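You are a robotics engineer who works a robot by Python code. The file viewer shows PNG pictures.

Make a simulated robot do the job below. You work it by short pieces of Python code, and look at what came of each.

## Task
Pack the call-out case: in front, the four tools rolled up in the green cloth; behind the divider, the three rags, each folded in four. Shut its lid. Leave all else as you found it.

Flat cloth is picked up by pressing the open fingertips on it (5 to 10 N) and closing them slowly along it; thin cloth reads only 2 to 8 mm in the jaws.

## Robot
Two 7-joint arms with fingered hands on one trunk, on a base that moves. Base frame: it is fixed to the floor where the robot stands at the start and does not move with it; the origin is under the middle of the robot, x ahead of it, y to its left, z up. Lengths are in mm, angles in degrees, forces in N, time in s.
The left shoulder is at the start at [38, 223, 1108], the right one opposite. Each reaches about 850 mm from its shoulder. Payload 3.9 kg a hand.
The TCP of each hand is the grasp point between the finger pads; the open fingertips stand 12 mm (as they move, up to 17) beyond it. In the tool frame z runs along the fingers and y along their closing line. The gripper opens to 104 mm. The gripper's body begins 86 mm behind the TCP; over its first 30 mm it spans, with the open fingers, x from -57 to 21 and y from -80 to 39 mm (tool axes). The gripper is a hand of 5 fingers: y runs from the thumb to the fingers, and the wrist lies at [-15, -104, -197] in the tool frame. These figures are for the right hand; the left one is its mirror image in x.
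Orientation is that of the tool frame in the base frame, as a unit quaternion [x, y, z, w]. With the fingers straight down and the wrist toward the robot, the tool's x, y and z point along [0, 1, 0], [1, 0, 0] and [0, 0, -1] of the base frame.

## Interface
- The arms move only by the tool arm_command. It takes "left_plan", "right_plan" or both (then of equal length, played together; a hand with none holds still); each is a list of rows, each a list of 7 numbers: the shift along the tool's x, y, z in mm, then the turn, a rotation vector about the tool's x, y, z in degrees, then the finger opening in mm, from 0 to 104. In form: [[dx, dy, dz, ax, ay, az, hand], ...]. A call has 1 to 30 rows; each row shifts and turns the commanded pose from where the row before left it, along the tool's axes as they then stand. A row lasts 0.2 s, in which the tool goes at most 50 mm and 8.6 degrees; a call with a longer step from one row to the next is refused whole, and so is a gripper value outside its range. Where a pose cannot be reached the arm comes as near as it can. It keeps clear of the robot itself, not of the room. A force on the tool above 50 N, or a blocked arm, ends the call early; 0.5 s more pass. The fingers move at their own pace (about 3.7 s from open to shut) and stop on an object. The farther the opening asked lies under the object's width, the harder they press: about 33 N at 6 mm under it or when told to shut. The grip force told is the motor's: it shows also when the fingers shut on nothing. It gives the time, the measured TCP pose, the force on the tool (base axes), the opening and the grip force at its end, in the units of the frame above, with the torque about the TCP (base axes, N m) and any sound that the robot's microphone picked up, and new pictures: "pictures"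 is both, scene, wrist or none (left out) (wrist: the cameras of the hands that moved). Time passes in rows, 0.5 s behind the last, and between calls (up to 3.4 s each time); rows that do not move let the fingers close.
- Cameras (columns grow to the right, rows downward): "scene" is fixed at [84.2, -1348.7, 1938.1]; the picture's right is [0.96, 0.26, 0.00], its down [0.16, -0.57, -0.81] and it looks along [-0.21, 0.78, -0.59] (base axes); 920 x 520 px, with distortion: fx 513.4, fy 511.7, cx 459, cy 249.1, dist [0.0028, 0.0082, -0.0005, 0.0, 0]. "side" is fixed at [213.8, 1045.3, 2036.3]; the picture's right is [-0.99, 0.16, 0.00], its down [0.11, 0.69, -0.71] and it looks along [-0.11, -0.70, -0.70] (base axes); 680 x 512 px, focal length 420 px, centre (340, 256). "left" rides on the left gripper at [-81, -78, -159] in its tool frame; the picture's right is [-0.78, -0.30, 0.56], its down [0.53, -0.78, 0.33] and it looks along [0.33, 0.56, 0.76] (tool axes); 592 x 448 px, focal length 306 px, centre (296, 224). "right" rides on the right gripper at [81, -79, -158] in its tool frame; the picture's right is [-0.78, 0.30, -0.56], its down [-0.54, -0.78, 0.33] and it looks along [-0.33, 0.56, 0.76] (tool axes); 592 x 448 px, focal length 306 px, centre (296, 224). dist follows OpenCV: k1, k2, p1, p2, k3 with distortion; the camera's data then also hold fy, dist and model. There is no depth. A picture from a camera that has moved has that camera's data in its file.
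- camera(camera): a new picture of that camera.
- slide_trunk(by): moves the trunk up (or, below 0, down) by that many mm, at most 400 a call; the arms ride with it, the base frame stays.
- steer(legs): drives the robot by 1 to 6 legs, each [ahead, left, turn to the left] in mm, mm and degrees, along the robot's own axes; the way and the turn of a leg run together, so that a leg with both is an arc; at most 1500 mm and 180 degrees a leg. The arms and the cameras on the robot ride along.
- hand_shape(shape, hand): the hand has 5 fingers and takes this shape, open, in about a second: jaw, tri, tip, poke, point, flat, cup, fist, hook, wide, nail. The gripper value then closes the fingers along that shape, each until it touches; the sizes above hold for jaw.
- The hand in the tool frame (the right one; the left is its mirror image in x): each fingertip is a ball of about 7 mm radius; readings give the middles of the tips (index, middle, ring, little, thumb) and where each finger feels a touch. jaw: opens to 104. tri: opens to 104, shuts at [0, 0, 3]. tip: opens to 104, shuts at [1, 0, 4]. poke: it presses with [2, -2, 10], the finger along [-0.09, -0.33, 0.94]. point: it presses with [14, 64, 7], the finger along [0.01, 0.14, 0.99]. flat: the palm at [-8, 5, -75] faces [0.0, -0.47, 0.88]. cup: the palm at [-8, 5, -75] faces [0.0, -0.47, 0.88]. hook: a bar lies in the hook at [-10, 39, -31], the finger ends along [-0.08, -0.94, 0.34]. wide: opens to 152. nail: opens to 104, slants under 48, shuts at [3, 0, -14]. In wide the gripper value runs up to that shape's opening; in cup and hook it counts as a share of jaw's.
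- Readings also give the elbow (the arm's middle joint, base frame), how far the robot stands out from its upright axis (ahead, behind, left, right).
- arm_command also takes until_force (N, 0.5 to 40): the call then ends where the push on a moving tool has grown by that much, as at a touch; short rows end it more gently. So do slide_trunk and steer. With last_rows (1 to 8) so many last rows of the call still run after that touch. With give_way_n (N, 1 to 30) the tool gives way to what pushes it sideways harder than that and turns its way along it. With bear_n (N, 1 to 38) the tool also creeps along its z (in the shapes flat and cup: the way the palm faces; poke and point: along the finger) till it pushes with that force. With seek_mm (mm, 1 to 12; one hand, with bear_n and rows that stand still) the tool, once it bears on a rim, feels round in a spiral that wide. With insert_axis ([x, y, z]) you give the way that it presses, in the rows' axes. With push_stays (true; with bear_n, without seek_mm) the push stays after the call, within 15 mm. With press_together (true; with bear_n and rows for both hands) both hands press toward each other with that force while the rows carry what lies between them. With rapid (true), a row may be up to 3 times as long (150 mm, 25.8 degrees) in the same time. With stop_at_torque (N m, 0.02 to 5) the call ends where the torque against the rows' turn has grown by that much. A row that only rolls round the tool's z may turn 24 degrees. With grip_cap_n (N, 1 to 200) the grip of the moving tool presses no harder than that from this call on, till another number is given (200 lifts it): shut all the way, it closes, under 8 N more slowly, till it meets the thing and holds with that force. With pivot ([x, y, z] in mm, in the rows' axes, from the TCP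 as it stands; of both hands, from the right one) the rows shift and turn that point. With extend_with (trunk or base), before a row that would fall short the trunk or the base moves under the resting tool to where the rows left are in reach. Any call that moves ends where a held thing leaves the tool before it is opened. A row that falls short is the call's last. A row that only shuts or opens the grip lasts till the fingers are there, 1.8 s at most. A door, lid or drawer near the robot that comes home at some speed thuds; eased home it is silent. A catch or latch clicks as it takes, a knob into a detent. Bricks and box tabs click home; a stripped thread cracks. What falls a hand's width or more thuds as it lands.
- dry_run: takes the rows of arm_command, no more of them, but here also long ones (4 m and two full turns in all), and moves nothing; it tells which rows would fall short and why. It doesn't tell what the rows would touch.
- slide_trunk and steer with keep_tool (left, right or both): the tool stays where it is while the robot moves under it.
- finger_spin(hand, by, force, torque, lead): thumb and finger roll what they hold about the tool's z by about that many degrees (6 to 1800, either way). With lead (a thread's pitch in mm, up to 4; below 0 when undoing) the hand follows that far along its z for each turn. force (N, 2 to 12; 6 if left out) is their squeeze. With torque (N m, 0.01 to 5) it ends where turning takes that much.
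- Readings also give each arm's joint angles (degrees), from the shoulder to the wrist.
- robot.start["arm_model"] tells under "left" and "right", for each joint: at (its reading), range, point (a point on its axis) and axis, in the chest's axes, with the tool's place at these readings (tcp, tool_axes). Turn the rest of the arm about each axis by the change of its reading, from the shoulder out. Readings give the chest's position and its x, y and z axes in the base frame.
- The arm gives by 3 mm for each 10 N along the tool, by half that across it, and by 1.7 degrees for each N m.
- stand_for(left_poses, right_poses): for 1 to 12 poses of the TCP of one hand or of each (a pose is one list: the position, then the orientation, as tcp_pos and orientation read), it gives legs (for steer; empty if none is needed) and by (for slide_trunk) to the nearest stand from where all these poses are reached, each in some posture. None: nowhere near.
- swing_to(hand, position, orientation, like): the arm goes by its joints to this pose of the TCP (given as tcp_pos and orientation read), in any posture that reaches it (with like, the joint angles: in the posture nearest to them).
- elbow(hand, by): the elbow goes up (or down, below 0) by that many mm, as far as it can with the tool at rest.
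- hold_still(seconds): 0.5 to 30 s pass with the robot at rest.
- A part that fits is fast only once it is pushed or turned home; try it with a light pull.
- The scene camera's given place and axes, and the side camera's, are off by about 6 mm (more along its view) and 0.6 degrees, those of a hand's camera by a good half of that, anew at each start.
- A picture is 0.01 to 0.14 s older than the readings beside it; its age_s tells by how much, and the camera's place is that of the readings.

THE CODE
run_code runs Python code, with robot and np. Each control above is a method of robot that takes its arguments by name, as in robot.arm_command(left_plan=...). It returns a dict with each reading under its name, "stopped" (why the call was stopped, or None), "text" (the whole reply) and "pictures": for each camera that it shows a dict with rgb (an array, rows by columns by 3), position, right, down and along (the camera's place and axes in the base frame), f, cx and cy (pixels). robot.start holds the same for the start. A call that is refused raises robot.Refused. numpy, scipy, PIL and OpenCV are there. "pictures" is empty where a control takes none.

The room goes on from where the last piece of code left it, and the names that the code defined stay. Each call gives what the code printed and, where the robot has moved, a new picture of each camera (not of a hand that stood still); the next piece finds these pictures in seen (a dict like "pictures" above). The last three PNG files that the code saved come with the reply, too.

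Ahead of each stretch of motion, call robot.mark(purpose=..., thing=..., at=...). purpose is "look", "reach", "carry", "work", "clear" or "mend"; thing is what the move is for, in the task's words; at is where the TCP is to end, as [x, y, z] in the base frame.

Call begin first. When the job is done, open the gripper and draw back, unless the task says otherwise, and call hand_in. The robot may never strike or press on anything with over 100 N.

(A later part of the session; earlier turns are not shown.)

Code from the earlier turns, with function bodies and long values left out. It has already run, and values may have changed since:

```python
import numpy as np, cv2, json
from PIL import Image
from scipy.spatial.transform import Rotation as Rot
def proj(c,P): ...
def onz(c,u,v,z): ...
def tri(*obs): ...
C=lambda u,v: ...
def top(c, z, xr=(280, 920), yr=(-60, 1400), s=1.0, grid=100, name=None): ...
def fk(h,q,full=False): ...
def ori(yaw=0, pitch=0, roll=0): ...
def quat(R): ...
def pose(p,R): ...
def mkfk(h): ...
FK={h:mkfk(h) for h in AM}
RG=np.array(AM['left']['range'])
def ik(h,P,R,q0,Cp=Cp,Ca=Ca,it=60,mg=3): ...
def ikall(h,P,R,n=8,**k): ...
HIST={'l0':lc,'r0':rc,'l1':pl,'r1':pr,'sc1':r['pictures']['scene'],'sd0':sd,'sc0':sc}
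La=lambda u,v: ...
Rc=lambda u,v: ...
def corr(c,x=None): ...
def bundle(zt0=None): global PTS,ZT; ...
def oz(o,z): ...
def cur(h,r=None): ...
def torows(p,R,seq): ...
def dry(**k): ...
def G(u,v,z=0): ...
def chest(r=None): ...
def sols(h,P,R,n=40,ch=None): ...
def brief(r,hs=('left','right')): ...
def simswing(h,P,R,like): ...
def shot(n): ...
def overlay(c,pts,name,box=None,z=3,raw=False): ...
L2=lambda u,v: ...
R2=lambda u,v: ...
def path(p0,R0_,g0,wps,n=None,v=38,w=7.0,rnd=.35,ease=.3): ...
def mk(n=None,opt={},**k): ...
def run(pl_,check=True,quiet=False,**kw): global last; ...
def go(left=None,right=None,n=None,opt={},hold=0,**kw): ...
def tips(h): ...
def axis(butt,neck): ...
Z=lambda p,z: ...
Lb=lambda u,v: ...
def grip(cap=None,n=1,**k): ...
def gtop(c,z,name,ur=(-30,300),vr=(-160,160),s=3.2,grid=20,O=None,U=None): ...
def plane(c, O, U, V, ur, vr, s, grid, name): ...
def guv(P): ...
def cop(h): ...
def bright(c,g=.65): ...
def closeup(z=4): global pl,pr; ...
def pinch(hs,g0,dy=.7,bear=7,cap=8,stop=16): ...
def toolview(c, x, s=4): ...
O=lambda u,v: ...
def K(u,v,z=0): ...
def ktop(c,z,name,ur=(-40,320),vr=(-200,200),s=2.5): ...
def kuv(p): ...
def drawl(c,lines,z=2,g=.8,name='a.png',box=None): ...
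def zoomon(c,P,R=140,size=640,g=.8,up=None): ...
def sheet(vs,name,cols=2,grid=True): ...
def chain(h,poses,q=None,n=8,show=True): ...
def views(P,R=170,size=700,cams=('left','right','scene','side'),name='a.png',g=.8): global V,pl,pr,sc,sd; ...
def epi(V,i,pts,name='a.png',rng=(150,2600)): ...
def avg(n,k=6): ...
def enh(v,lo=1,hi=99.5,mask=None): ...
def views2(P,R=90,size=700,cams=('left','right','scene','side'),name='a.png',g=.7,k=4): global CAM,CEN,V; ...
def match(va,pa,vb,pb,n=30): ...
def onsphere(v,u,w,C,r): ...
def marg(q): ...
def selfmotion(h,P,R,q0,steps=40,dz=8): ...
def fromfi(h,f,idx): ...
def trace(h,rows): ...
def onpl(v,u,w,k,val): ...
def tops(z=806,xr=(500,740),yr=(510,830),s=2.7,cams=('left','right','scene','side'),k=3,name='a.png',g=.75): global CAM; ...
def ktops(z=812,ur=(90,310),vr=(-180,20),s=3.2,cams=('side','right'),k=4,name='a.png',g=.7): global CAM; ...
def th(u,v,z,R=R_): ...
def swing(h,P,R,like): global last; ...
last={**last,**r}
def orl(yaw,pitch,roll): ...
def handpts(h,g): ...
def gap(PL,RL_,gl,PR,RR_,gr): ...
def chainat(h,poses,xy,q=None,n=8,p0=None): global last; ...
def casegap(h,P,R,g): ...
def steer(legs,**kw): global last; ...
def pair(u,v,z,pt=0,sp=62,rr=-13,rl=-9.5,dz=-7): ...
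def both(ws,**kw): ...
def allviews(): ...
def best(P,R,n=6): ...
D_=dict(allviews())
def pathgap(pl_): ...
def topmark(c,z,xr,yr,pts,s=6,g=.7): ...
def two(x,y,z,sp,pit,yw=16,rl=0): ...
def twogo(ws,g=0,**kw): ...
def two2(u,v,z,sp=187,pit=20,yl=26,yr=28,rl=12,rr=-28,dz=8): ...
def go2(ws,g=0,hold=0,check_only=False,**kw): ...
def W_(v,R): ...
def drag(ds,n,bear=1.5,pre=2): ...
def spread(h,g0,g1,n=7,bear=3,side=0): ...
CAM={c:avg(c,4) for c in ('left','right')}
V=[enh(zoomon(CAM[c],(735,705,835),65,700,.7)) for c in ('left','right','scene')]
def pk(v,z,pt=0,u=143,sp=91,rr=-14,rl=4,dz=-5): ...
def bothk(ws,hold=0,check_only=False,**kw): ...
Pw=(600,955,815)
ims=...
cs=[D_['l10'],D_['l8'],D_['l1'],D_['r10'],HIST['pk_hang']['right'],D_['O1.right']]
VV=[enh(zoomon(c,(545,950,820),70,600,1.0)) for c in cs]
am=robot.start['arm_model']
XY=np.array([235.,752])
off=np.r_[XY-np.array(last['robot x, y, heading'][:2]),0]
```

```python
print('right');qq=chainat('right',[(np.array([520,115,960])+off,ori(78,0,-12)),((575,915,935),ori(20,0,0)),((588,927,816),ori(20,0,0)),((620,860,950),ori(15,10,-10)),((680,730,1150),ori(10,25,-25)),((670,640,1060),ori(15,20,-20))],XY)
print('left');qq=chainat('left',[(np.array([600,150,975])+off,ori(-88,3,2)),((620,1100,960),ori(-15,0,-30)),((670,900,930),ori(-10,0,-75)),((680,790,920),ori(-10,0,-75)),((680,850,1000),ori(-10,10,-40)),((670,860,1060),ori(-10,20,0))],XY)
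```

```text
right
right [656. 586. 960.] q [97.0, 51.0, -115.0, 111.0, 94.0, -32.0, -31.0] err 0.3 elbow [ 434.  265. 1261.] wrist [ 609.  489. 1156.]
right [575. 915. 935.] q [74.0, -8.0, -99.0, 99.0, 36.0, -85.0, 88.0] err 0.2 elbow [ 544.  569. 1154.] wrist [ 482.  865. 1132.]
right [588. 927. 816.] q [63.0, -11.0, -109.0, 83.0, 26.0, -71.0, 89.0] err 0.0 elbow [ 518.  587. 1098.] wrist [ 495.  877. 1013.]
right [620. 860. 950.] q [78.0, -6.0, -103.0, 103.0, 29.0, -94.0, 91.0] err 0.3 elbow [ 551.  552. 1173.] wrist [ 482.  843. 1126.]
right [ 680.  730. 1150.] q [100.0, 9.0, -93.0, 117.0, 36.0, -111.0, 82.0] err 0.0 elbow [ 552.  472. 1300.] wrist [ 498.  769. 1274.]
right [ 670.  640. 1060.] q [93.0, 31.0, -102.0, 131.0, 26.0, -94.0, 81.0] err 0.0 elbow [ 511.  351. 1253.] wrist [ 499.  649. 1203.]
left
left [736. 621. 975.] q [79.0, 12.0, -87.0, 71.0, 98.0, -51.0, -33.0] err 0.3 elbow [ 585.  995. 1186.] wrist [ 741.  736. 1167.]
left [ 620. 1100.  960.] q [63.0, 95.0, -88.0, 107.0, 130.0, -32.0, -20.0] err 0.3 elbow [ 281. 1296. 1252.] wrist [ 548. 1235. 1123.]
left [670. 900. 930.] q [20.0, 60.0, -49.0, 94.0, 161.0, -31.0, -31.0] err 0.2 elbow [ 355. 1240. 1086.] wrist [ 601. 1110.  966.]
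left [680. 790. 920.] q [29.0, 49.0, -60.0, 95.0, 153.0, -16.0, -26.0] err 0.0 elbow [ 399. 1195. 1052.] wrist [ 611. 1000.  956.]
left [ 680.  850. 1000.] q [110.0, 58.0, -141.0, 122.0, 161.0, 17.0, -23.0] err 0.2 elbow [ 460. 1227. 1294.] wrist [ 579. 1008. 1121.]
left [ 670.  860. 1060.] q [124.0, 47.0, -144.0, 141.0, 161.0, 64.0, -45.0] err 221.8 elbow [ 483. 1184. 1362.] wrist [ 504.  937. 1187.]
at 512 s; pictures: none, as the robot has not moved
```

```python
def sols(h,P,R,xy=None,N=60,seed=0):
    ch=chest()
    if xy is not None:ch['Cp']=ch['Cp']+np.r_[np.array(xy)-np.array(last['robot x, y, heading'][:2]),0]
    rng=np.random.default_rng(seed);out=[]
    for i in range(N):
        q,e=ik(h,P,R,rng.uniform(RG[:,0],RG[:,1]),**ch,it=80)
        if e<1:
            pts=ch['Cp']+FK[h](q)[2]@ch['Ca'].T
            if all(np.abs(q-o[0]).max()>14 for o in out):out.append((q,pts[3]))
    out.sort(key=lambda o:(o[0][5]>0,o[1][2]))
    for q,e in out:print(np.round(q).astype(int).tolist(),np.round(e))
    return out
print('handshake');_=sols('left',(680,800,920),ori(-10,0,-75),XY)
print('curtain');_=sols('left',(680,860,1060),ori(-10,10,0),XY)
```

```text
handshake
[4, 6, 6, 95, 78, -67, 7] [ 310. 1001.  924.]
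[10, -13, 25, 95, 62, -86, 0] [329. 901. 933.]
[5, 21, -10, 95, 91, -50, 9] [ 317. 1081.  944.]
[14, 40, -35, 95, 116, -29, 1] [ 354. 1165. 1001.]
[27, 49, -57, 95, 151, -18, -23] [ 392. 1197. 1050.]
[44, 53, -82, 95, -159, -17, -65] [ 431. 1208. 1098.]
[51, 53, -91, 95, -145, -19, -76] [ 443. 1208. 1113.]
[61, 52, -106, 95, -126, -24, -90] [ 466. 1203. 1139.]
[78, 47, -131, 95, -105, -36, -102] [ 508. 1179. 1185.]
[25, 48, -54, 95, -36, 19, 162] [ 387. 1194. 1043.]
[37, 52, -72, 95, 0, 16, 132] [ 415. 1206. 1079.]
[56, 53, -99, 95, 46, 21, 95] [ 455. 1206. 1127.]
[85, 41, -144, 95, 84, 44, 76] [ 531. 1155. 1210.]
curtain
[26, -6, -8, 132, -4, -111, 0] [420. 922. 962.]
[25, -20, -1, 132, -15, -109, -16] [402. 849. 975.]
[45, 37, -41, 132, 29, -100, 51] [ 478. 1141. 1068.]
[61, 47, -59, 132, 36, -91, 65] [ 491. 1181. 1142.]
[76, 51, -76, 132, 40, -84, 73] [ 496. 1195. 1198.]
[105, 50, -110, 132, 44, -70, 89] [ 499. 1191. 1300.]
[-63, 134, 57, 132, 44, -64, 96] [ 498. 1177. 1346.]
[123, 43, -129, 132, 44, -60, 100] [ 496. 1165. 1370.]
[-48, 144, 39, 132, 42, -53, 110] [ 490. 1135. 1417.]
[134, 34, -144, 132, 42, -51, 113] [ 488. 1124. 1430.]
[37, 27, -29, 132, -158, 105, -142] [ 464. 1093. 1019.]
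[63, 48, -62, 132, -143, 90, -114] [ 492. 1184. 1150.]
[121, 44, -128, 132, -136, 61, -81] [ 496. 1168. 1365.]
[-48, 144, 39, 132, -138, 53, -70] [ 490. 1135. 1417.]
[134, 34, -144, 132, -138, 51, -67] [ 488. 1124. 1429.]
at 512 s; pictures: none, as the robot has not moved
```

```python
robot.mark(purpose="reach",thing="white rag",at=[575,915,915])
wr=[((520,112,950),ori(80,0,-12),30,2),(np.array([572,912,925])-off,ori(20,0,0),34,10)]
wl=[((603,140,970),ori(-88,3,2),30,2),(np.array([640,1110,985])-off,ori(-20,0,-25),44,10)]
pl_=mk(None,{},left=wl,right=wr);print(len(pl_['left']),pathgap(pl_))
d=robot.dry_run(left_plan=pl_['left'],right_plan=pl_['right']);print(d['text'][:600])
```

```text
15 (4, 15, (np.float64(15.1), [-7.0, 29.0, -10.0], [-44.0, 36.0, -32.0]))
every row is in reach
left fingertips at the last pose, as now bent (base frame): [[521.0, 625.0, 984.0], [527.0, 639.0, 977.0], [533.0, 655.0, 973.0], [541.0, 671.0, 978.0], [485.0, 645.0, 982.0]]
right fingertips at the last pose, as now bent (base frame): [[451.0, 453.0, 921.0], [457.0, 437.0, 921.0], [463.0, 421.0, 925.0], [471.0, 408.0, 937.0], [415.0, 434.0, 922.0]]
at 512 s; pictures: scene, side
```

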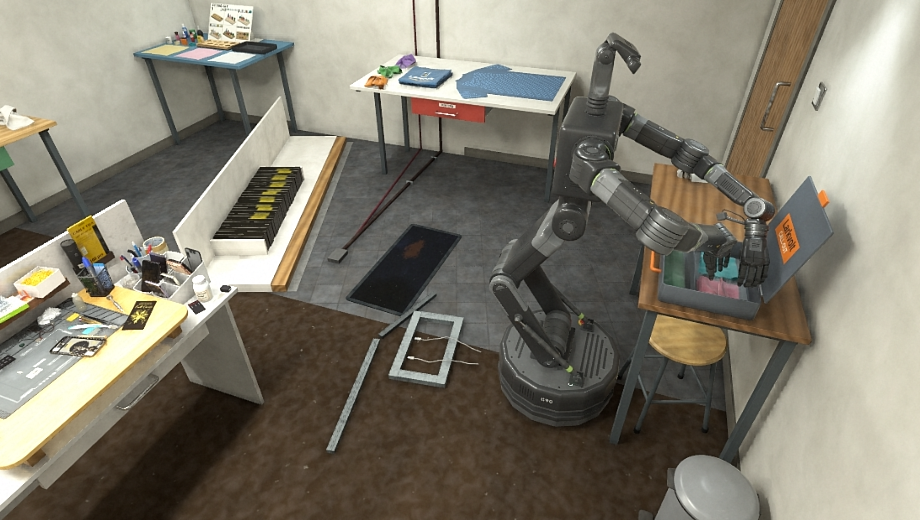

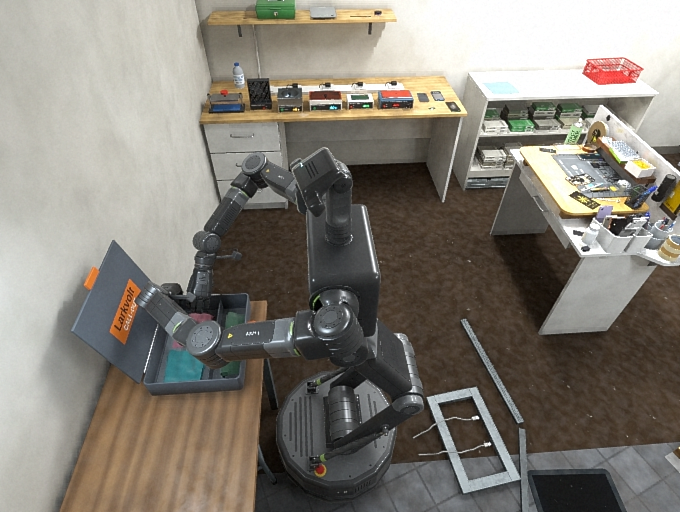

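```python
wr=[((510,100,945),ori(82,0,-14),28,2),(np.array([572,912,925])-off,ori(20,0,0),34,11)]
wl=[((608,160,975),ori(-90,3,0),28,2),(np.array([640,1110,985])-off,ori(-20,0,-25),44,11)]
pl_=mk(None,{},left=wl,right=wr);print(len(pl_['left']),pathgap(pl_))
run(pl_)
ktops(z=814,ur=(100,300),vr=(-160,180),s=2.6,cams=('side','scene'),k=4,name='b.png');HIST['case2']=dict(CAM)
r=steer([[-36,133,0],[30,153,0],[109,199,0]])
views2((590,950,815),R=110,size=700,cams=('left','right'),name='a.png',k=4,g=1.0)
```

```text
14 (0, 14, (np.float64(29.4), [-7.0, 4.0, -101.0], [-42.0, 20.0, -92.0]))
t 516.0 stopped None
left [504.2 639.2 984.1] z [-0.14, -0.4, -0.91] y [0.94, -0.34, 0.0] F [-0.2, -0.5, 0.0] w 42.4 gf 0.1 q [68.0, 92.0, -84.0, 105.0, 122.0, -40.0, -16.0]
right [433.9 441.8 925.1] z [0.01, -0.0, -1.0] y [0.94, 0.35, 0.01] F [-0.2, 0.5, -0.1] w 32.8 gf 0.0 q [64.0, -6.0, -92.0, 101.0, 27.0, -90.0, 80.0]
   left joints allow a turn about the tool's z of [160.0, -180.0]
   right joints allow a turn about the tool's z of [50.0, -150.0]
t 520.5 stopped None
left [ 642.  1111.8  983.5] z [-0.14, -0.4, -0.91] y [0.94, -0.34, 0.0] F [0.0, -0.9, -0.4] w 42.8 gf 0.2 q [68.0, 92.0, -84.0, 104.0, 122.0, -40.0, -16.0]
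right [571.1 914.2 924.3] z [0.0, -0.0, -1.0] y [0.94, 0.34, 0.0] F [0.0, 0.4, -0.2] w 32.8 gf 0.0 q [63.0, -6.0, -92.0, 101.0, 27.0, -90.0, 80.0]
   left joints allow a turn about the tool's z of [160.0, -180.0]
   right joints allow a turn about the tool's z of [50.0, -150.0]
[234.1, 750.0, -4.0] [208.3, 757.3, 1246.2]
at 521 s; pictures: scene, right, left, side, b.png, a.png
```

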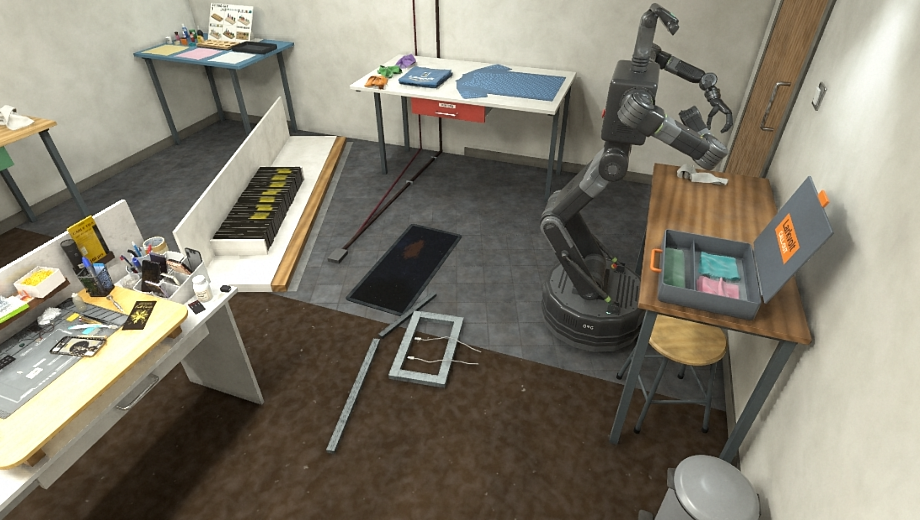

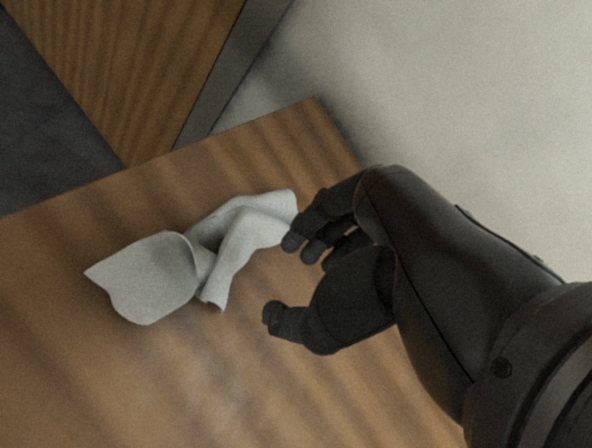

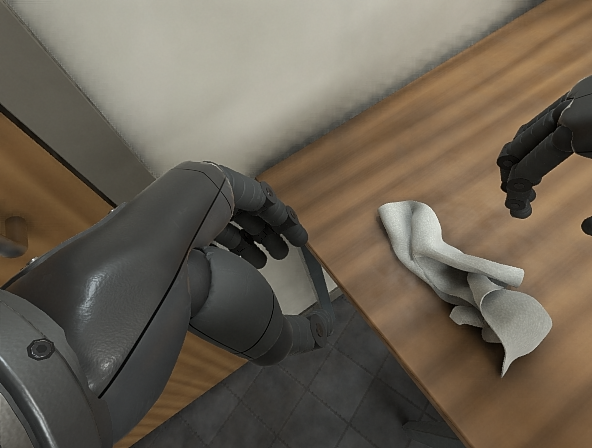

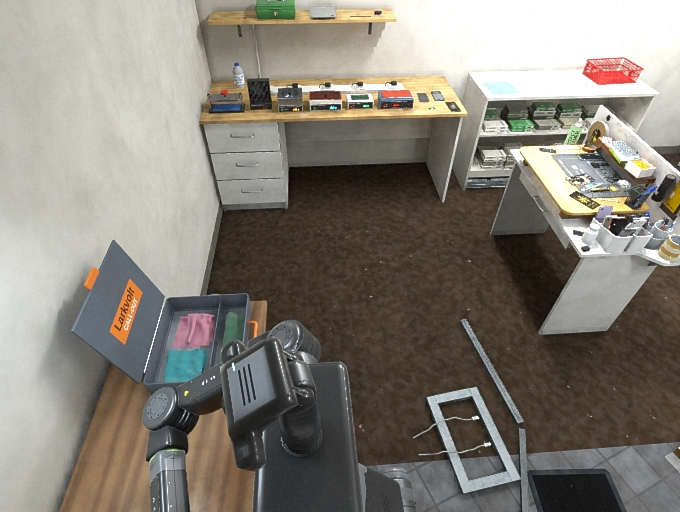

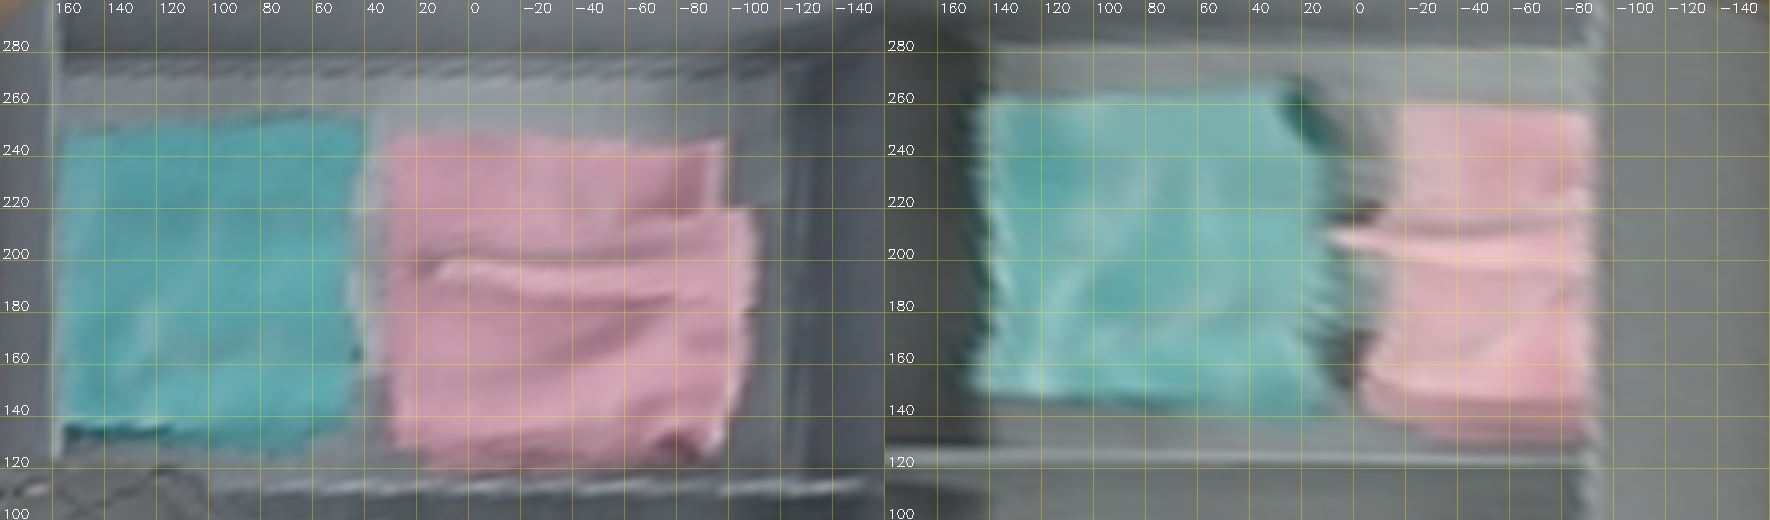

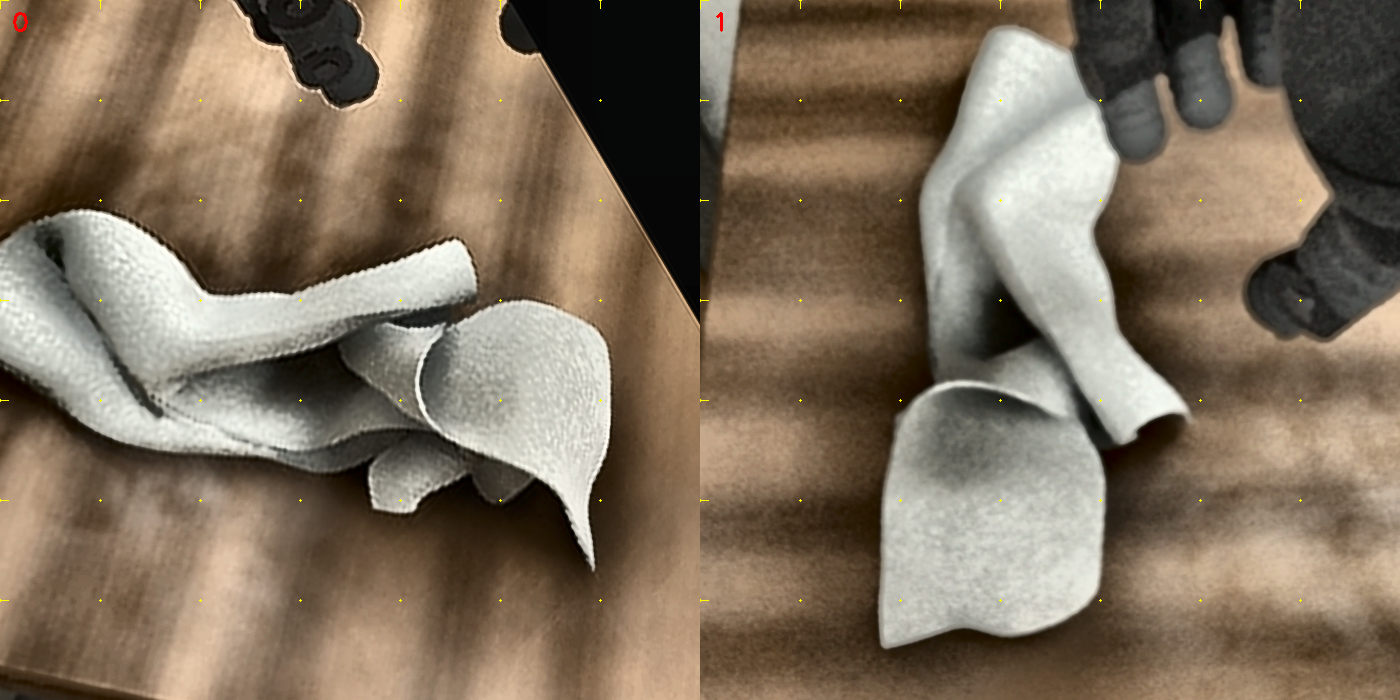

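```python
HIST['w_a']=dict(CAM)
l10=corr(D_['l10']);l8=corr(D_['l8']);r10=corr(D_['r10'])
def fromtop(c,x,y,z=820):return (c,*proj(c,np.array([[x,y,z]],float))[0])
print('w2',tri((V[0],593,570),(V[1],185,647)))
print('w2b',tri((V[0],593,570),(V[1],185,647),fromtop(l10,513.5,1004)))
print('w1',tri((V[1],493,420),fromtop(l10,563,907),fromtop(l8,562,906)))
print('ridge end',tri((V[0],460,240),(V[1],465,402)),tri((V[0],478,295),(V[1],432,440)))
print('hem top',tri((V[0],420,390),(V[1],275,383)))
print('hem mid',tri((V[0],535,478),(V[1],183,500)))
print('w3?',tri((V[0],373,508),fromtop(l10,577,996)))
rr_=HIST['pk_hang']['right']
a=enh(zoomon(CAM['right'],(575,925,812),55,700,1.));b=enh(zoomon(D_['r10'],(575,925,812),55,700,1.));sheet([a,b],'a.png');VA=[a,b]
topmark(CAM['right'],803,(480,680),(870,1040),[],4.5) if False else None
Image.fromarray(np.hstack([top(corr(CAM['right']),804,xr=(480,680),yr=(870,1040),s=4.5,grid=20),top(l10,804,xr=(480,680),yr=(870,1040),s=4.5,grid=20)])).save('b.png')
```

```text
w2 (array([ 509.4, 1008.3,  802.2]), [0.6, 0.6])
w2b (array([ 509.2, 1008.5,  803.4]), [0.9, 0.5, 0.5])
w1 (array([562.4, 907.7, 809.9]), [1.3, 1.1, 0.3])
ridge end (array([559.3, 921.4, 839.6]), [0.6, 0.6]) (array([552.6, 931.5, 826.8]), [0.7, 0.7])
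hem top (array([568.1, 974.6, 844. ]), [1.7, 1.7])
hem mid (array([ 535.5, 1000.7,  851.9]), [2.1, 2.1])
w3? (array([576.5, 999. , 808.6]), [0.4, 0.4])
at 521 s; pictures: a.png, b.png
```

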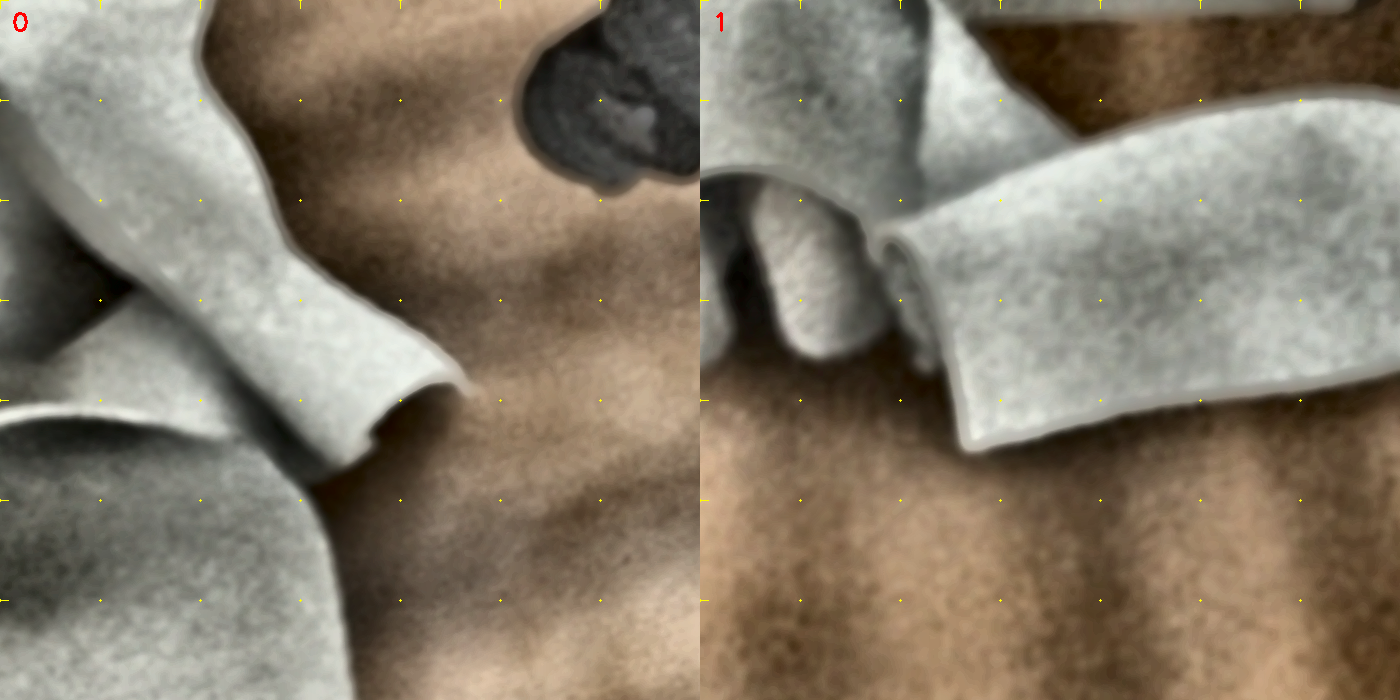

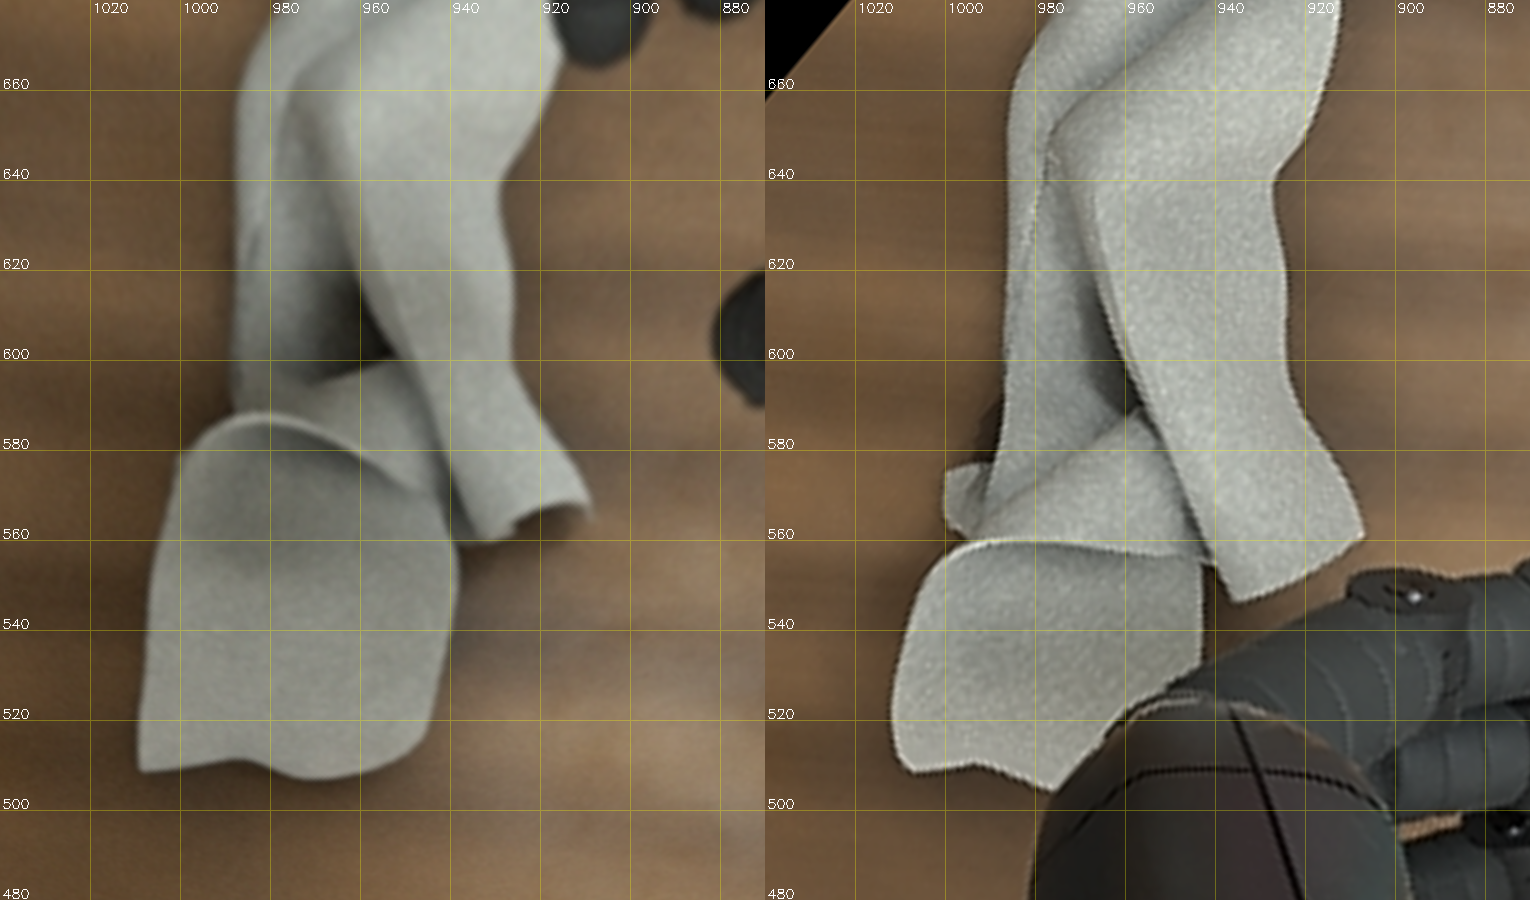

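```python
def curve3(ca,pa,cb,pb):
    pb=np.array(pb,float);t=np.linspace(0,len(pb)-1,300);B=np.c_[np.interp(t,range(len(pb)),pb[:,0]),np.interp(t,range(len(pb)),pb[:,1])]
    out=[]
    for a in pa:
        r=[tri((ca,*a),(cb,*b)) for b in B];i=int(np.argmin([x[1][0] for x in r]));out.append(r[i][0]);print(a,np.round(r[i][0],1),r[i][1][0],np.round(B[i]))
    return np.array(out)
a=enh(zoomon(CAM['left'],(535,990,825),55,800,1.));b=enh(zoomon(CAM['right'],(535,990,825),55,800,1.));sheet([a,b],'a.png');VA=[a,b]
H=curve3(V[0],[(593,570),(583,542),(573,518),(562,495),(548,483),(530,475),(500,463),(470,450),(445,435)],V[1],[(184,648),(180,600),(181,550),(185,500),(190,460),(197,425),(215,400),(245,385),(275,383)])
```

```text
(593, 570) [ 510.1 1008.7  804.1] 0.0 [183. 642.]
(583, 542) [ 515.8 1006.4  820.3] 0.0 [181. 611.]
(573, 518) [ 520.7 1004.4  832.5] 0.0 [180. 583.]
(562, 495) [ 525.3 1002.2  842.8] 0.0 [181. 556.]
(548, 483) [ 529.8 1001.   846.9] 0.1 [182. 535.]
(530, 475) [ 534.8 1000.   848.5] 0.1 [184. 514.]
(500, 463) [543.3 998.3 850.3] 0.0 [188. 479.]
(470, 450) [551.7 996.1 851.9] 0.0 [193. 445.]
(445, 435) [558.7 993.  852.7] 0.0 [203. 417.]
at 521 s; pictures: a.png
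```

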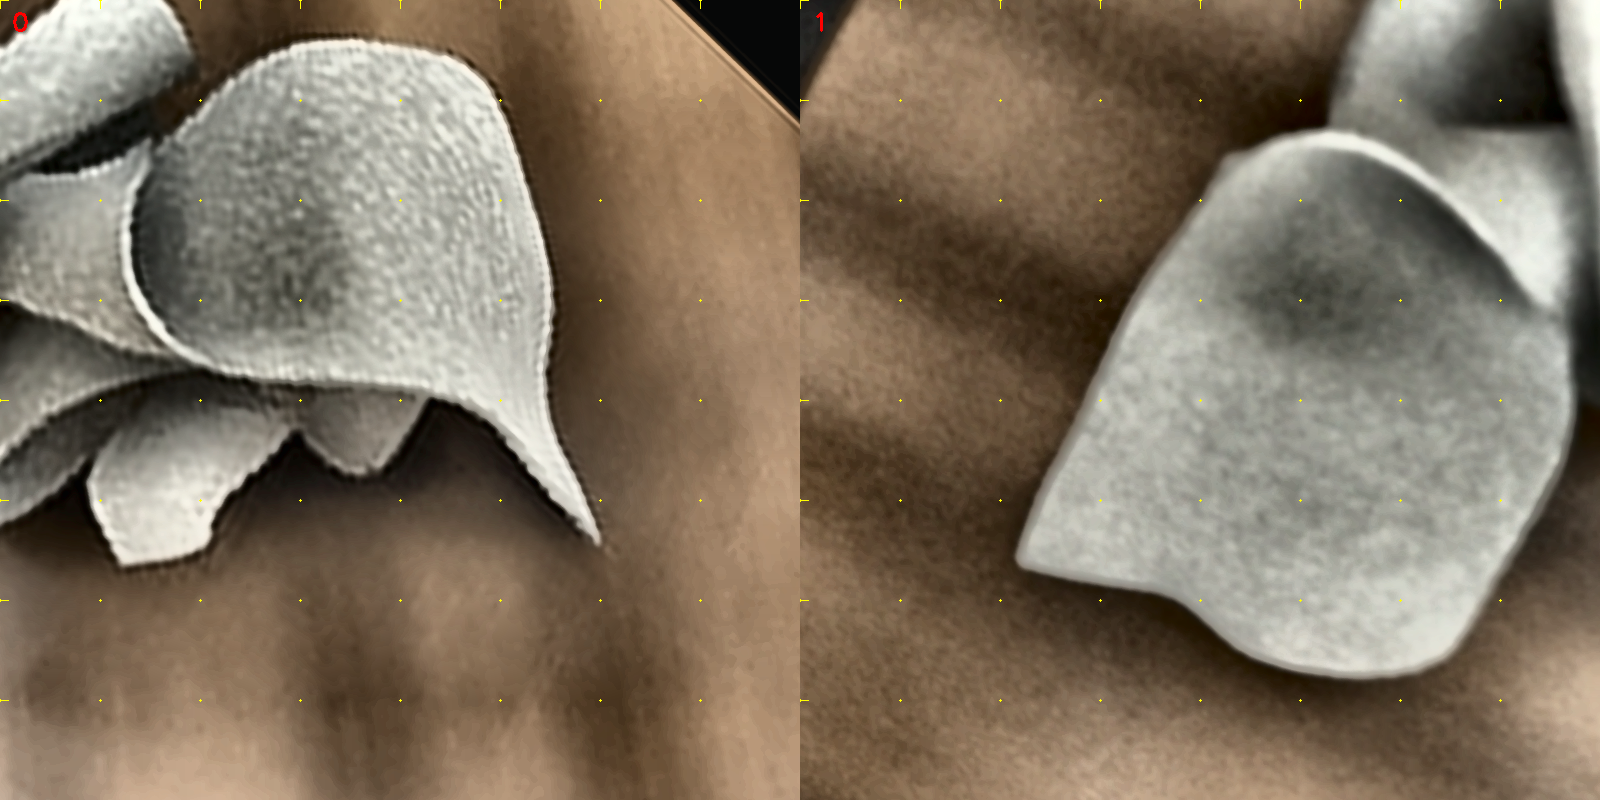

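```python
RLw=ori(-4,0,-40);Pw2=np.array([519.,994.5,827.5])
a=handpts('left',24);A=Pw2+a[:,:3]@RLw.T;print('lowest',(A[:,2]-a[:,3]).min(),np.round(A[(A[:,2]-a[:,3]).argmin()]))
for t in ([-6,19,4],[11,19,4],[28,20,0],[43,22,-12],[0,-19,3]):print(np.round(Pw2+RLw@np.array(t)))
ws=[((535,1050,865),ori(-6,0,-38),26),(Pw2+[2,32,1],RLw,24)]
pl_=mk(None,{},left=ws+[(Pw2,RLw,24)]);print(len(pl_['left']),pathgap(pl_))
q=chain('left',[w[:2] for w in ws]+[(Pw2,RLw),((560,950,950),ori(-6,5,-10)),((680,800,1140),ori(-10,15,25))])
print('right handshake');q=chain('right',[((640,700,950),ori(12,0,30)),((680,700,920),ori(8,0,72)),((680,640,1060),ori(10,10,0))])
```

```text
lowest 801.5019469287769 [ 539. 1015.  810.]
[537. 986. 828.]
[538. 999. 817.]
[ 540. 1015.  810.]
[ 544. 1034.  809.]
[500. 994. 825.]
8 (7, 8, (np.float64(70.0), [-81.0, -79.0, -158.0], [81.0, -79.0, -158.0]))
left [ 535. 1050.  865.] q [95.0, 97.0, -144.0, 117.0, 161.0, -8.0, -54.0] err 4.9 elbow [ 258. 1303. 1226.] wrist [ 447. 1192. 1017.]
left [ 521. 1026.  828.] q [80.0, 86.0, -144.0, 114.0, 76.0, 18.0, 34.0] err 28.0 elbow [ 318. 1299. 1223.] wrist [ 426. 1172.  970.]
left [519. 994. 828.] q [77.0, 82.0, -143.0, 118.0, 96.0, 21.0, 15.0] err 0.3 elbow [ 340. 1293. 1216.] wrist [ 425. 1140.  969.]
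left [560. 950. 950.] q [94.0, 79.0, -144.0, 141.0, 161.0, 45.0, -63.0] err 50.5 elbow [ 360. 1289. 1234.] wrist [ 431. 1042. 1074.]
left [ 680.  800. 1140.] q [135.0, 35.0, -144.0, 141.0, 161.0, 59.0, -48.0] err 263.3 elbow [ 482. 1139. 1428.] wrist [ 503.  910. 1231.]
right handshake
right [640. 700. 950.] q [57.0, 45.0, -77.0, 118.0, 44.0, -48.0, 72.0] err 0.1 elbow [ 424.  299. 1117.] wrist [ 561.  569. 1113.]
right [680. 700. 920.] q [31.0, 40.0, -57.0, 92.0, 122.0, -21.0, 0.0] err 0.3 elbow [ 361.  323. 1029.] wrist [603. 495. 967.]
right [ 680.  640. 1060.] q [81.0, 42.0, -81.0, 126.0, 41.0, -79.0, 71.0] err 0.2 elbow [ 471.  310. 1208.] wrist [ 548.  601. 1236.]
at 521 s; pictures: none, as the robot has not moved
```

```python
o=sols('left',Pw2,RLw)
Ppre=np.array([528.,1055,875]);Rpre=ori(-5,0,-40)
q1=simswing('left',Ppre,Rpre,[5,45,-15,118,65,-70,25])
q=chain('left',[(Pw2+[2,32,1],RLw),(Pw2,RLw),((580,950,950),ori(-6,3,-15)),((700,800,1130),ori(-10,10,20)),((690,860,1060),ori(-15,15,25))],q=q1) if False else None
sv=dict(last);last['left_tcp_pos']=Ppre.tolist();last['left_orientation']=Rot.from_matrix(Rpre).as_quat().tolist()
q=chain('left',[(Pw2+[2,32,1],RLw),(Pw2,RLw),((590,950,950),ori(-6,3,-15)),((700,800,1130),ori(-10,10,20)),((690,860,1060),ori(-15,15,25))],q=q1)
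last=sv
```

```text
[-8, -13, 50, 118, 51, -99, -27] [222. 918. 925.]
[-25, 6, 32, 118, 65, -76, -13] [ 144. 1027.  944.]
[-32, 20, 22, 118, 72, -60, -6] [ 123. 1107.  979.]
[-39, 40, 11, 118, 79, -38, 1] [ 136. 1199. 1041.]
[-42, 64, -3, 118, 84, -13, 10] [ 202. 1275. 1124.]
[78, -1, 143, 118, -45, -106, -125] [ 579.  962. 1159.]
[-36, 76, -17, 118, 24, -1, 76] [ 249. 1293. 1163.]
[-35, 76, -18, 118, -30, -1, 131] [ 251. 1294. 1164.]
[-34, 77, -19, 118, -68, -1, 169] [ 255. 1294. 1167.]
[167, 97, 135, 118, -86, -9, -169] [ 287. 1298. 1188.]
[-5, 84, -54, 118, -85, -10, -169] [ 292. 1298. 1191.]
[45, 84, -107, 118, -85, -15, -166] [ 317. 1297. 1205.]
[68, 83, -133, 118, -84, -19, -166] [ 332. 1295. 1212.]
[-15, -7, 43, 118, -123, 91, 158] [188. 954. 927.]
[-1, -19, 59, 118, -135, 107, 146] [263. 886. 930.]
[-42, 65, -5, 118, -96, 11, -169] [ 207. 1278. 1129.]
[-36, 76, -17, 118, -161, 1, -98] [ 249. 1293. 1163.]
[78, 0, 144, 118, 134, 105, 54] [ 580.  967. 1163.]
[-35, 76, -18, 118, 148, 1, -47] [ 251. 1294. 1164.]
[159, 99, 144, 118, 95, 7, 10] [ 279. 1298. 1183.]
[-20, 82, -37, 118, 97, 7, 8] [ 280. 1298. 1183.]
[3, 84, -63, 118, 95, 11, 12] [ 298. 1298. 1194.]
[26, 85, -88, 118, 95, 14, 13] [ 309. 1298. 1200.]
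[54, 84, -117, 118, 96, 17, 14] [ 322. 1296. 1207.]
[73, 82, -138, 118, 97, 20, 15] [ 336. 1294. 1214.]
left [-47.  51.  24. 117.  97. -39.  -6.] 0.002663003403948535
   [ 642. 1111.  985.] [-0.14, -0.4, -0.91] wrist [ 576. 1238. 1157.]
   [ 641. 1066.  970.] [-0.19, -0.4, -0.9] wrist [ 591. 1202. 1141.]
   [ 635. 1022.  954.] [-0.23, -0.42, -0.88] wrist [ 596. 1169. 1119.]
   [623. 986. 940.] [-0.25, -0.47, -0.84] wrist [ 591. 1145. 1094.]
   [610. 963. 928.] [-0.25, -0.54, -0.8] wrist [ 577. 1132. 1070.]
   [596. 956. 917.] [-0.23, -0.61, -0.76] wrist [ 555. 1133. 1048.]
   [580. 970. 904.] [-0.18, -0.65, -0.73] wrist [ 524. 1146. 1030.]
   [ 559. 1003.  889.] [-0.12, -0.67, -0.73] wrist [ 484. 1170. 1018.]
   [ 528. 1055.  875.] [-0.06, -0.64, -0.77] wrist [ 436. 1202. 1016.]
left [ 521. 1026.  828.] q [-43.0, 48.0, 12.0, 114.0, 91.0, -33.0, -6.0] err 0.1 elbow [ 148. 1230. 1073.] wrist [ 426. 1172.  970.]
left [519. 994. 828.] q [-41.0, 47.0, 7.0, 118.0, 81.0, -31.0, 3.0] err 0.1 elbow [ 150. 1226. 1065.] wrist [ 424. 1140.  969.]
left [590. 950. 950.] q [-7.0, 48.0, -5.0, 140.0, 37.0, -73.0, 43.0] err 0.1 elbow [ 273. 1218. 1024.] wrist [ 483. 1027. 1131.]
left [ 700.  800. 1130.] q [88.0, 24.0, -77.0, 117.0, 41.0, -112.0, 67.0] err 1.4 elbow [ 578. 1067. 1236.] wrist [ 557.  771. 1299.]
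left [ 690.  860. 1060.] q [81.0, 36.0, -88.0, 130.0, 26.0, -105.0, 68.0] err 0.0 elbow [ 547. 1133. 1202.] wrist [ 528.  831. 1212.]
at 521 s; pictures: none, as the robot has not moved
```

```python
print(last['left_elbow'])
robot.mark(purpose="reach",thing="white rag",at=Pw2.tolist())
r=robot.elbow(hand='left',by=-170);last={**last,**r};print(last['left_elbow'],last['left_joint angles'],r['stopped'])
ws=[((545,1060,880),ori(-7,0,-38),26),(Pw2+[1,33,3],RLw,24)]
q=chain('left',[w[:2] for w in ws]+[(Pw2,RLw),((590,950,950),ori(-6,3,-15)),((700,800,1130),ori(-10,5,15))])
```

```text
[292.0, 1299.0, 1246.0]
[292.0, 1299.0, 1245.0] [67.8, 92.5, -84.3, 104.7, 121.6, -40.1, -15.3] None
left [ 545. 1060.  880.] q [87.0, 97.0, -134.0, 115.0, 161.0, -12.0, -52.0] err 0.2 elbow [ 257. 1302. 1231.] wrist [ 458. 1205. 1026.]
left [ 520. 1028.  830.] q [81.0, 87.0, -144.0, 115.0, 74.0, 17.0, 37.0] err 25.0 elbow [ 312. 1298. 1223.] wrist [ 425. 1173.  972.]
left [519. 994. 828.] q [78.0, 82.0, -143.0, 118.0, 96.0, 20.0, 16.0] err 0.3 elbow [ 338. 1293. 1216.] wrist [ 424. 1140.  969.]
left [590. 950. 950.] q [97.0, 78.0, -144.0, 140.0, 161.0, 44.0, -58.0] err 50.9 elbow [ 364. 1287. 1236.] wrist [ 440. 1040. 1077.]
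left [ 700.  800. 1130.] q [139.0, 28.0, -144.0, 136.0, 161.0, 63.0, -32.0] err 253.4 elbow [ 479. 1105. 1454.] wrist [ 524.  888. 1247.]
at 523 s; pictures: scene, side
```

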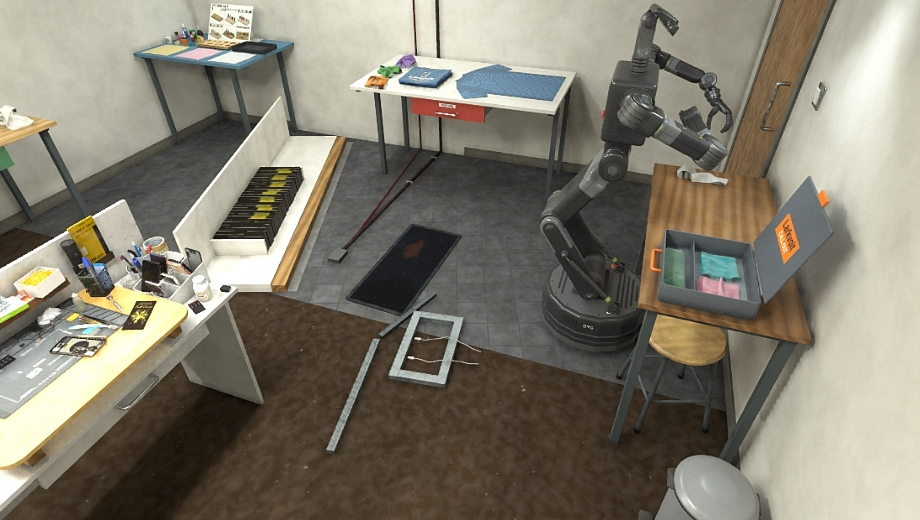

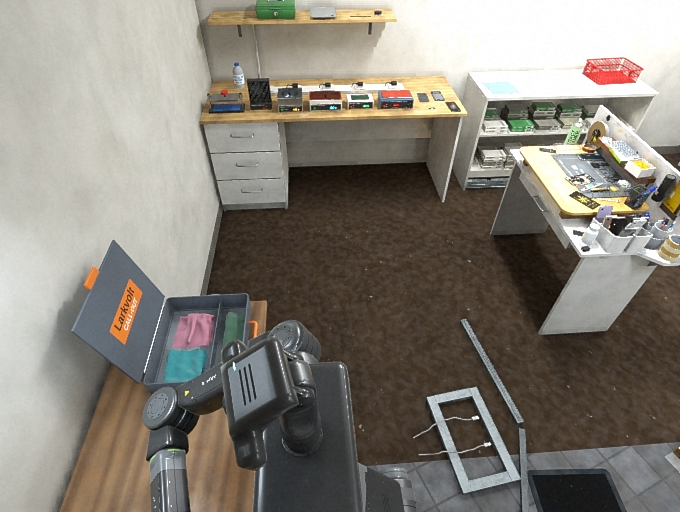

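```python
print(r['text'][:400])
for P,like in (((560,1090,910),[-35,62,8,113,92,-38,0]),((545,1085,890),[-38,66,5,113,92,-30,0]),((560,1100,930),[-25,68,-5,113,92,-38,0])):
    q1=simswing('left',P,ori(-6,0,-36),like)
    ch=chest();print('elbow',np.round((ch['Cp']+FK['left'](q1)[2]@ch['Ca'].T)[3]))
pl_=mk(None,{},left=ws+[(Pw2,RLw,24),((590,950,950),ori(-6,3,-15),24),((700,800,1130),ori(-10,5,15),24)])
print(len(pl_['left']),robot.dry_run(left_plan=pl_['left'])['text'][:700])
```

```text
clock: 522.9
left_tcp_pos: [641.3, 1110.7, 984.0]
left_orientation: [0.8, 0.56, -0.176, 0.126]
left_wrist_force: [0.0, -0.5, 0.0]
left_moment: [0.07, 0.01, 0.02]
left_gripper_width: 42.8
left_grip_force: 0.1
left_shape: jaw
left_fingertips: [[-6.1, 29.1, 4.4], [11.0, 29.3, 3.3], [27.8, 28.6, -0.7], [43.1, 30.7, -12.2], [0.1, -29.6, 2.9]]
left_joint angles: [67.8, 92.5, -84.3, 104.7, 121.6, -40.1, 
left [-50.  61.  31. 114. 103. -39.  -4.] 0.1942012400317678
   [ 640. 1110.  985.] [-0.14, -0.4, -0.91] wrist [ 575. 1237. 1157.]
   [ 642. 1075.  976.] [-0.18, -0.4, -0.9] wrist [ 587. 1208. 1147.]
   [ 639. 1042.  965.] [-0.2, -0.42, -0.88] wrist [ 592. 1184. 1131.]
   [ 632. 1015.  954.] [-0.22, -0.46, -0.86] wrist [ 590. 1167. 1113.]
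   [623. 999. 945.] [-0.22, -0.52, -0.83] wrist [ 580. 1159. 1094.]
   [613. 997. 935.] [-0.2, -0.57, -0.8] wrist [ 562. 1162. 1078.]
   [ 600. 1012.  926.] [-0.16, -0.6, -0.78] wrist [ 538. 1176. 1065.]
   [ 583. 1044.  916.] [-0.11, -0.61, -0.78] wrist [ 507. 1199. 1058.]
   [ 560. 1090.  910.] [-0.06, -0.58, -0.81] wrist [ 469. 1228. 1061.]
elbow [ 179. 1273. 1136.]
left [-56.  64.  29. 115. 107. -32.  -9.] 0.00964014259924442
   [ 640. 1110.  985.] [-0.14, -0.4, -0.91] wrist [ 575. 1237. 1157.]
   [ 640. 1077.  972.] [-0.17, -0.4, -0.9] wrist [ 584. 1210. 1142.]
   [ 635. 1044.  957.] [-0.2, -0.43, -0.88] wrist [ 587. 1187. 1122.]
   [ 626. 1018.  942.] [-0.22, -0.47, -0.85] wrist [ 582. 1170. 1100.]
   [ 615. 1002.  930.] [-0.22, -0.53, -0.82] wrist [ 569. 1162. 1079.]
   [ 602. 1000.  918.] [-0.2, -0.58, -0.79] wrist [ 550. 1164. 1060.]
   [ 587. 1013.  907.] [-0.16, -0.61, -0.78] wrist [ 523. 1177. 1045.]
   [ 569. 1042.  896.] [-0.11, -0.62, -0.78] wrist [ 491. 1197. 1038.]
   [ 545. 1085.  890.] [-0.06, -0.58, -0.81] wrist [ 455. 1223. 1041.]
elbow [ 179. 1279. 1154.]
left [-54.  62.  37. 115. 105. -42.  -4.] 0.08068806456815537
   [ 640. 1110.  985.] [-0.14, -0.4, -0.91] wrist [ 575. 1237. 1157.]
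   [ 642. 1074.  978.] [-0.18, -0.4, -0.9] wrist [ 587. 1208. 1149.]
   [ 639. 1040.  970.] [-0.21, -0.43, -0.88] wrist [ 593. 1184. 1135.]
   [ 632. 1014.  962.] [-0.22, -0.47, -0.85] wrist [ 590. 1168. 1119.]
   [623. 999. 954.] [-0.22, -0.53, -0.82] wrist [ 580. 1162. 1102.]
   [ 613. 1000.  947.] [-0.2, -0.58, -0.79] wrist [ 563. 1167. 1088.]
   [ 601. 1018.  940.] [-0.16, -0.61, -0.77] wrist [ 538. 1184. 1077.]
   [ 584. 1052.  933.] [-0.11, -0.62, -0.78] wrist [ 507. 1208. 1074.]
   [ 560. 1100.  930.] [-0.06, -0.58, -0.81] wrist [ 470. 1238. 1081.]
elbow [ 176. 1275. 1145.]
19 left hand would fall short: row 6, 7, 9, 13, 14, 15, 16, 17, 18, 19 (row 6: joint 3, 5 at its end (1 is at the shoulder); short by 25.0 mm and 2.0 degrees; another posture of the arm reaches the last pose; with extend_with the robot looks for a place from which the rows are in reach)
left fingertips at the last pose, as now bent (base frame): [[728.0, 790.0, 1127.0], [730.0, 806.0, 1132.0], [732.0, 821.0, 1140.0], [735.0, 832.0, 1156.0], [671.0, 806.0, 1125.0]]
at 523 s; pictures: scene, side
```

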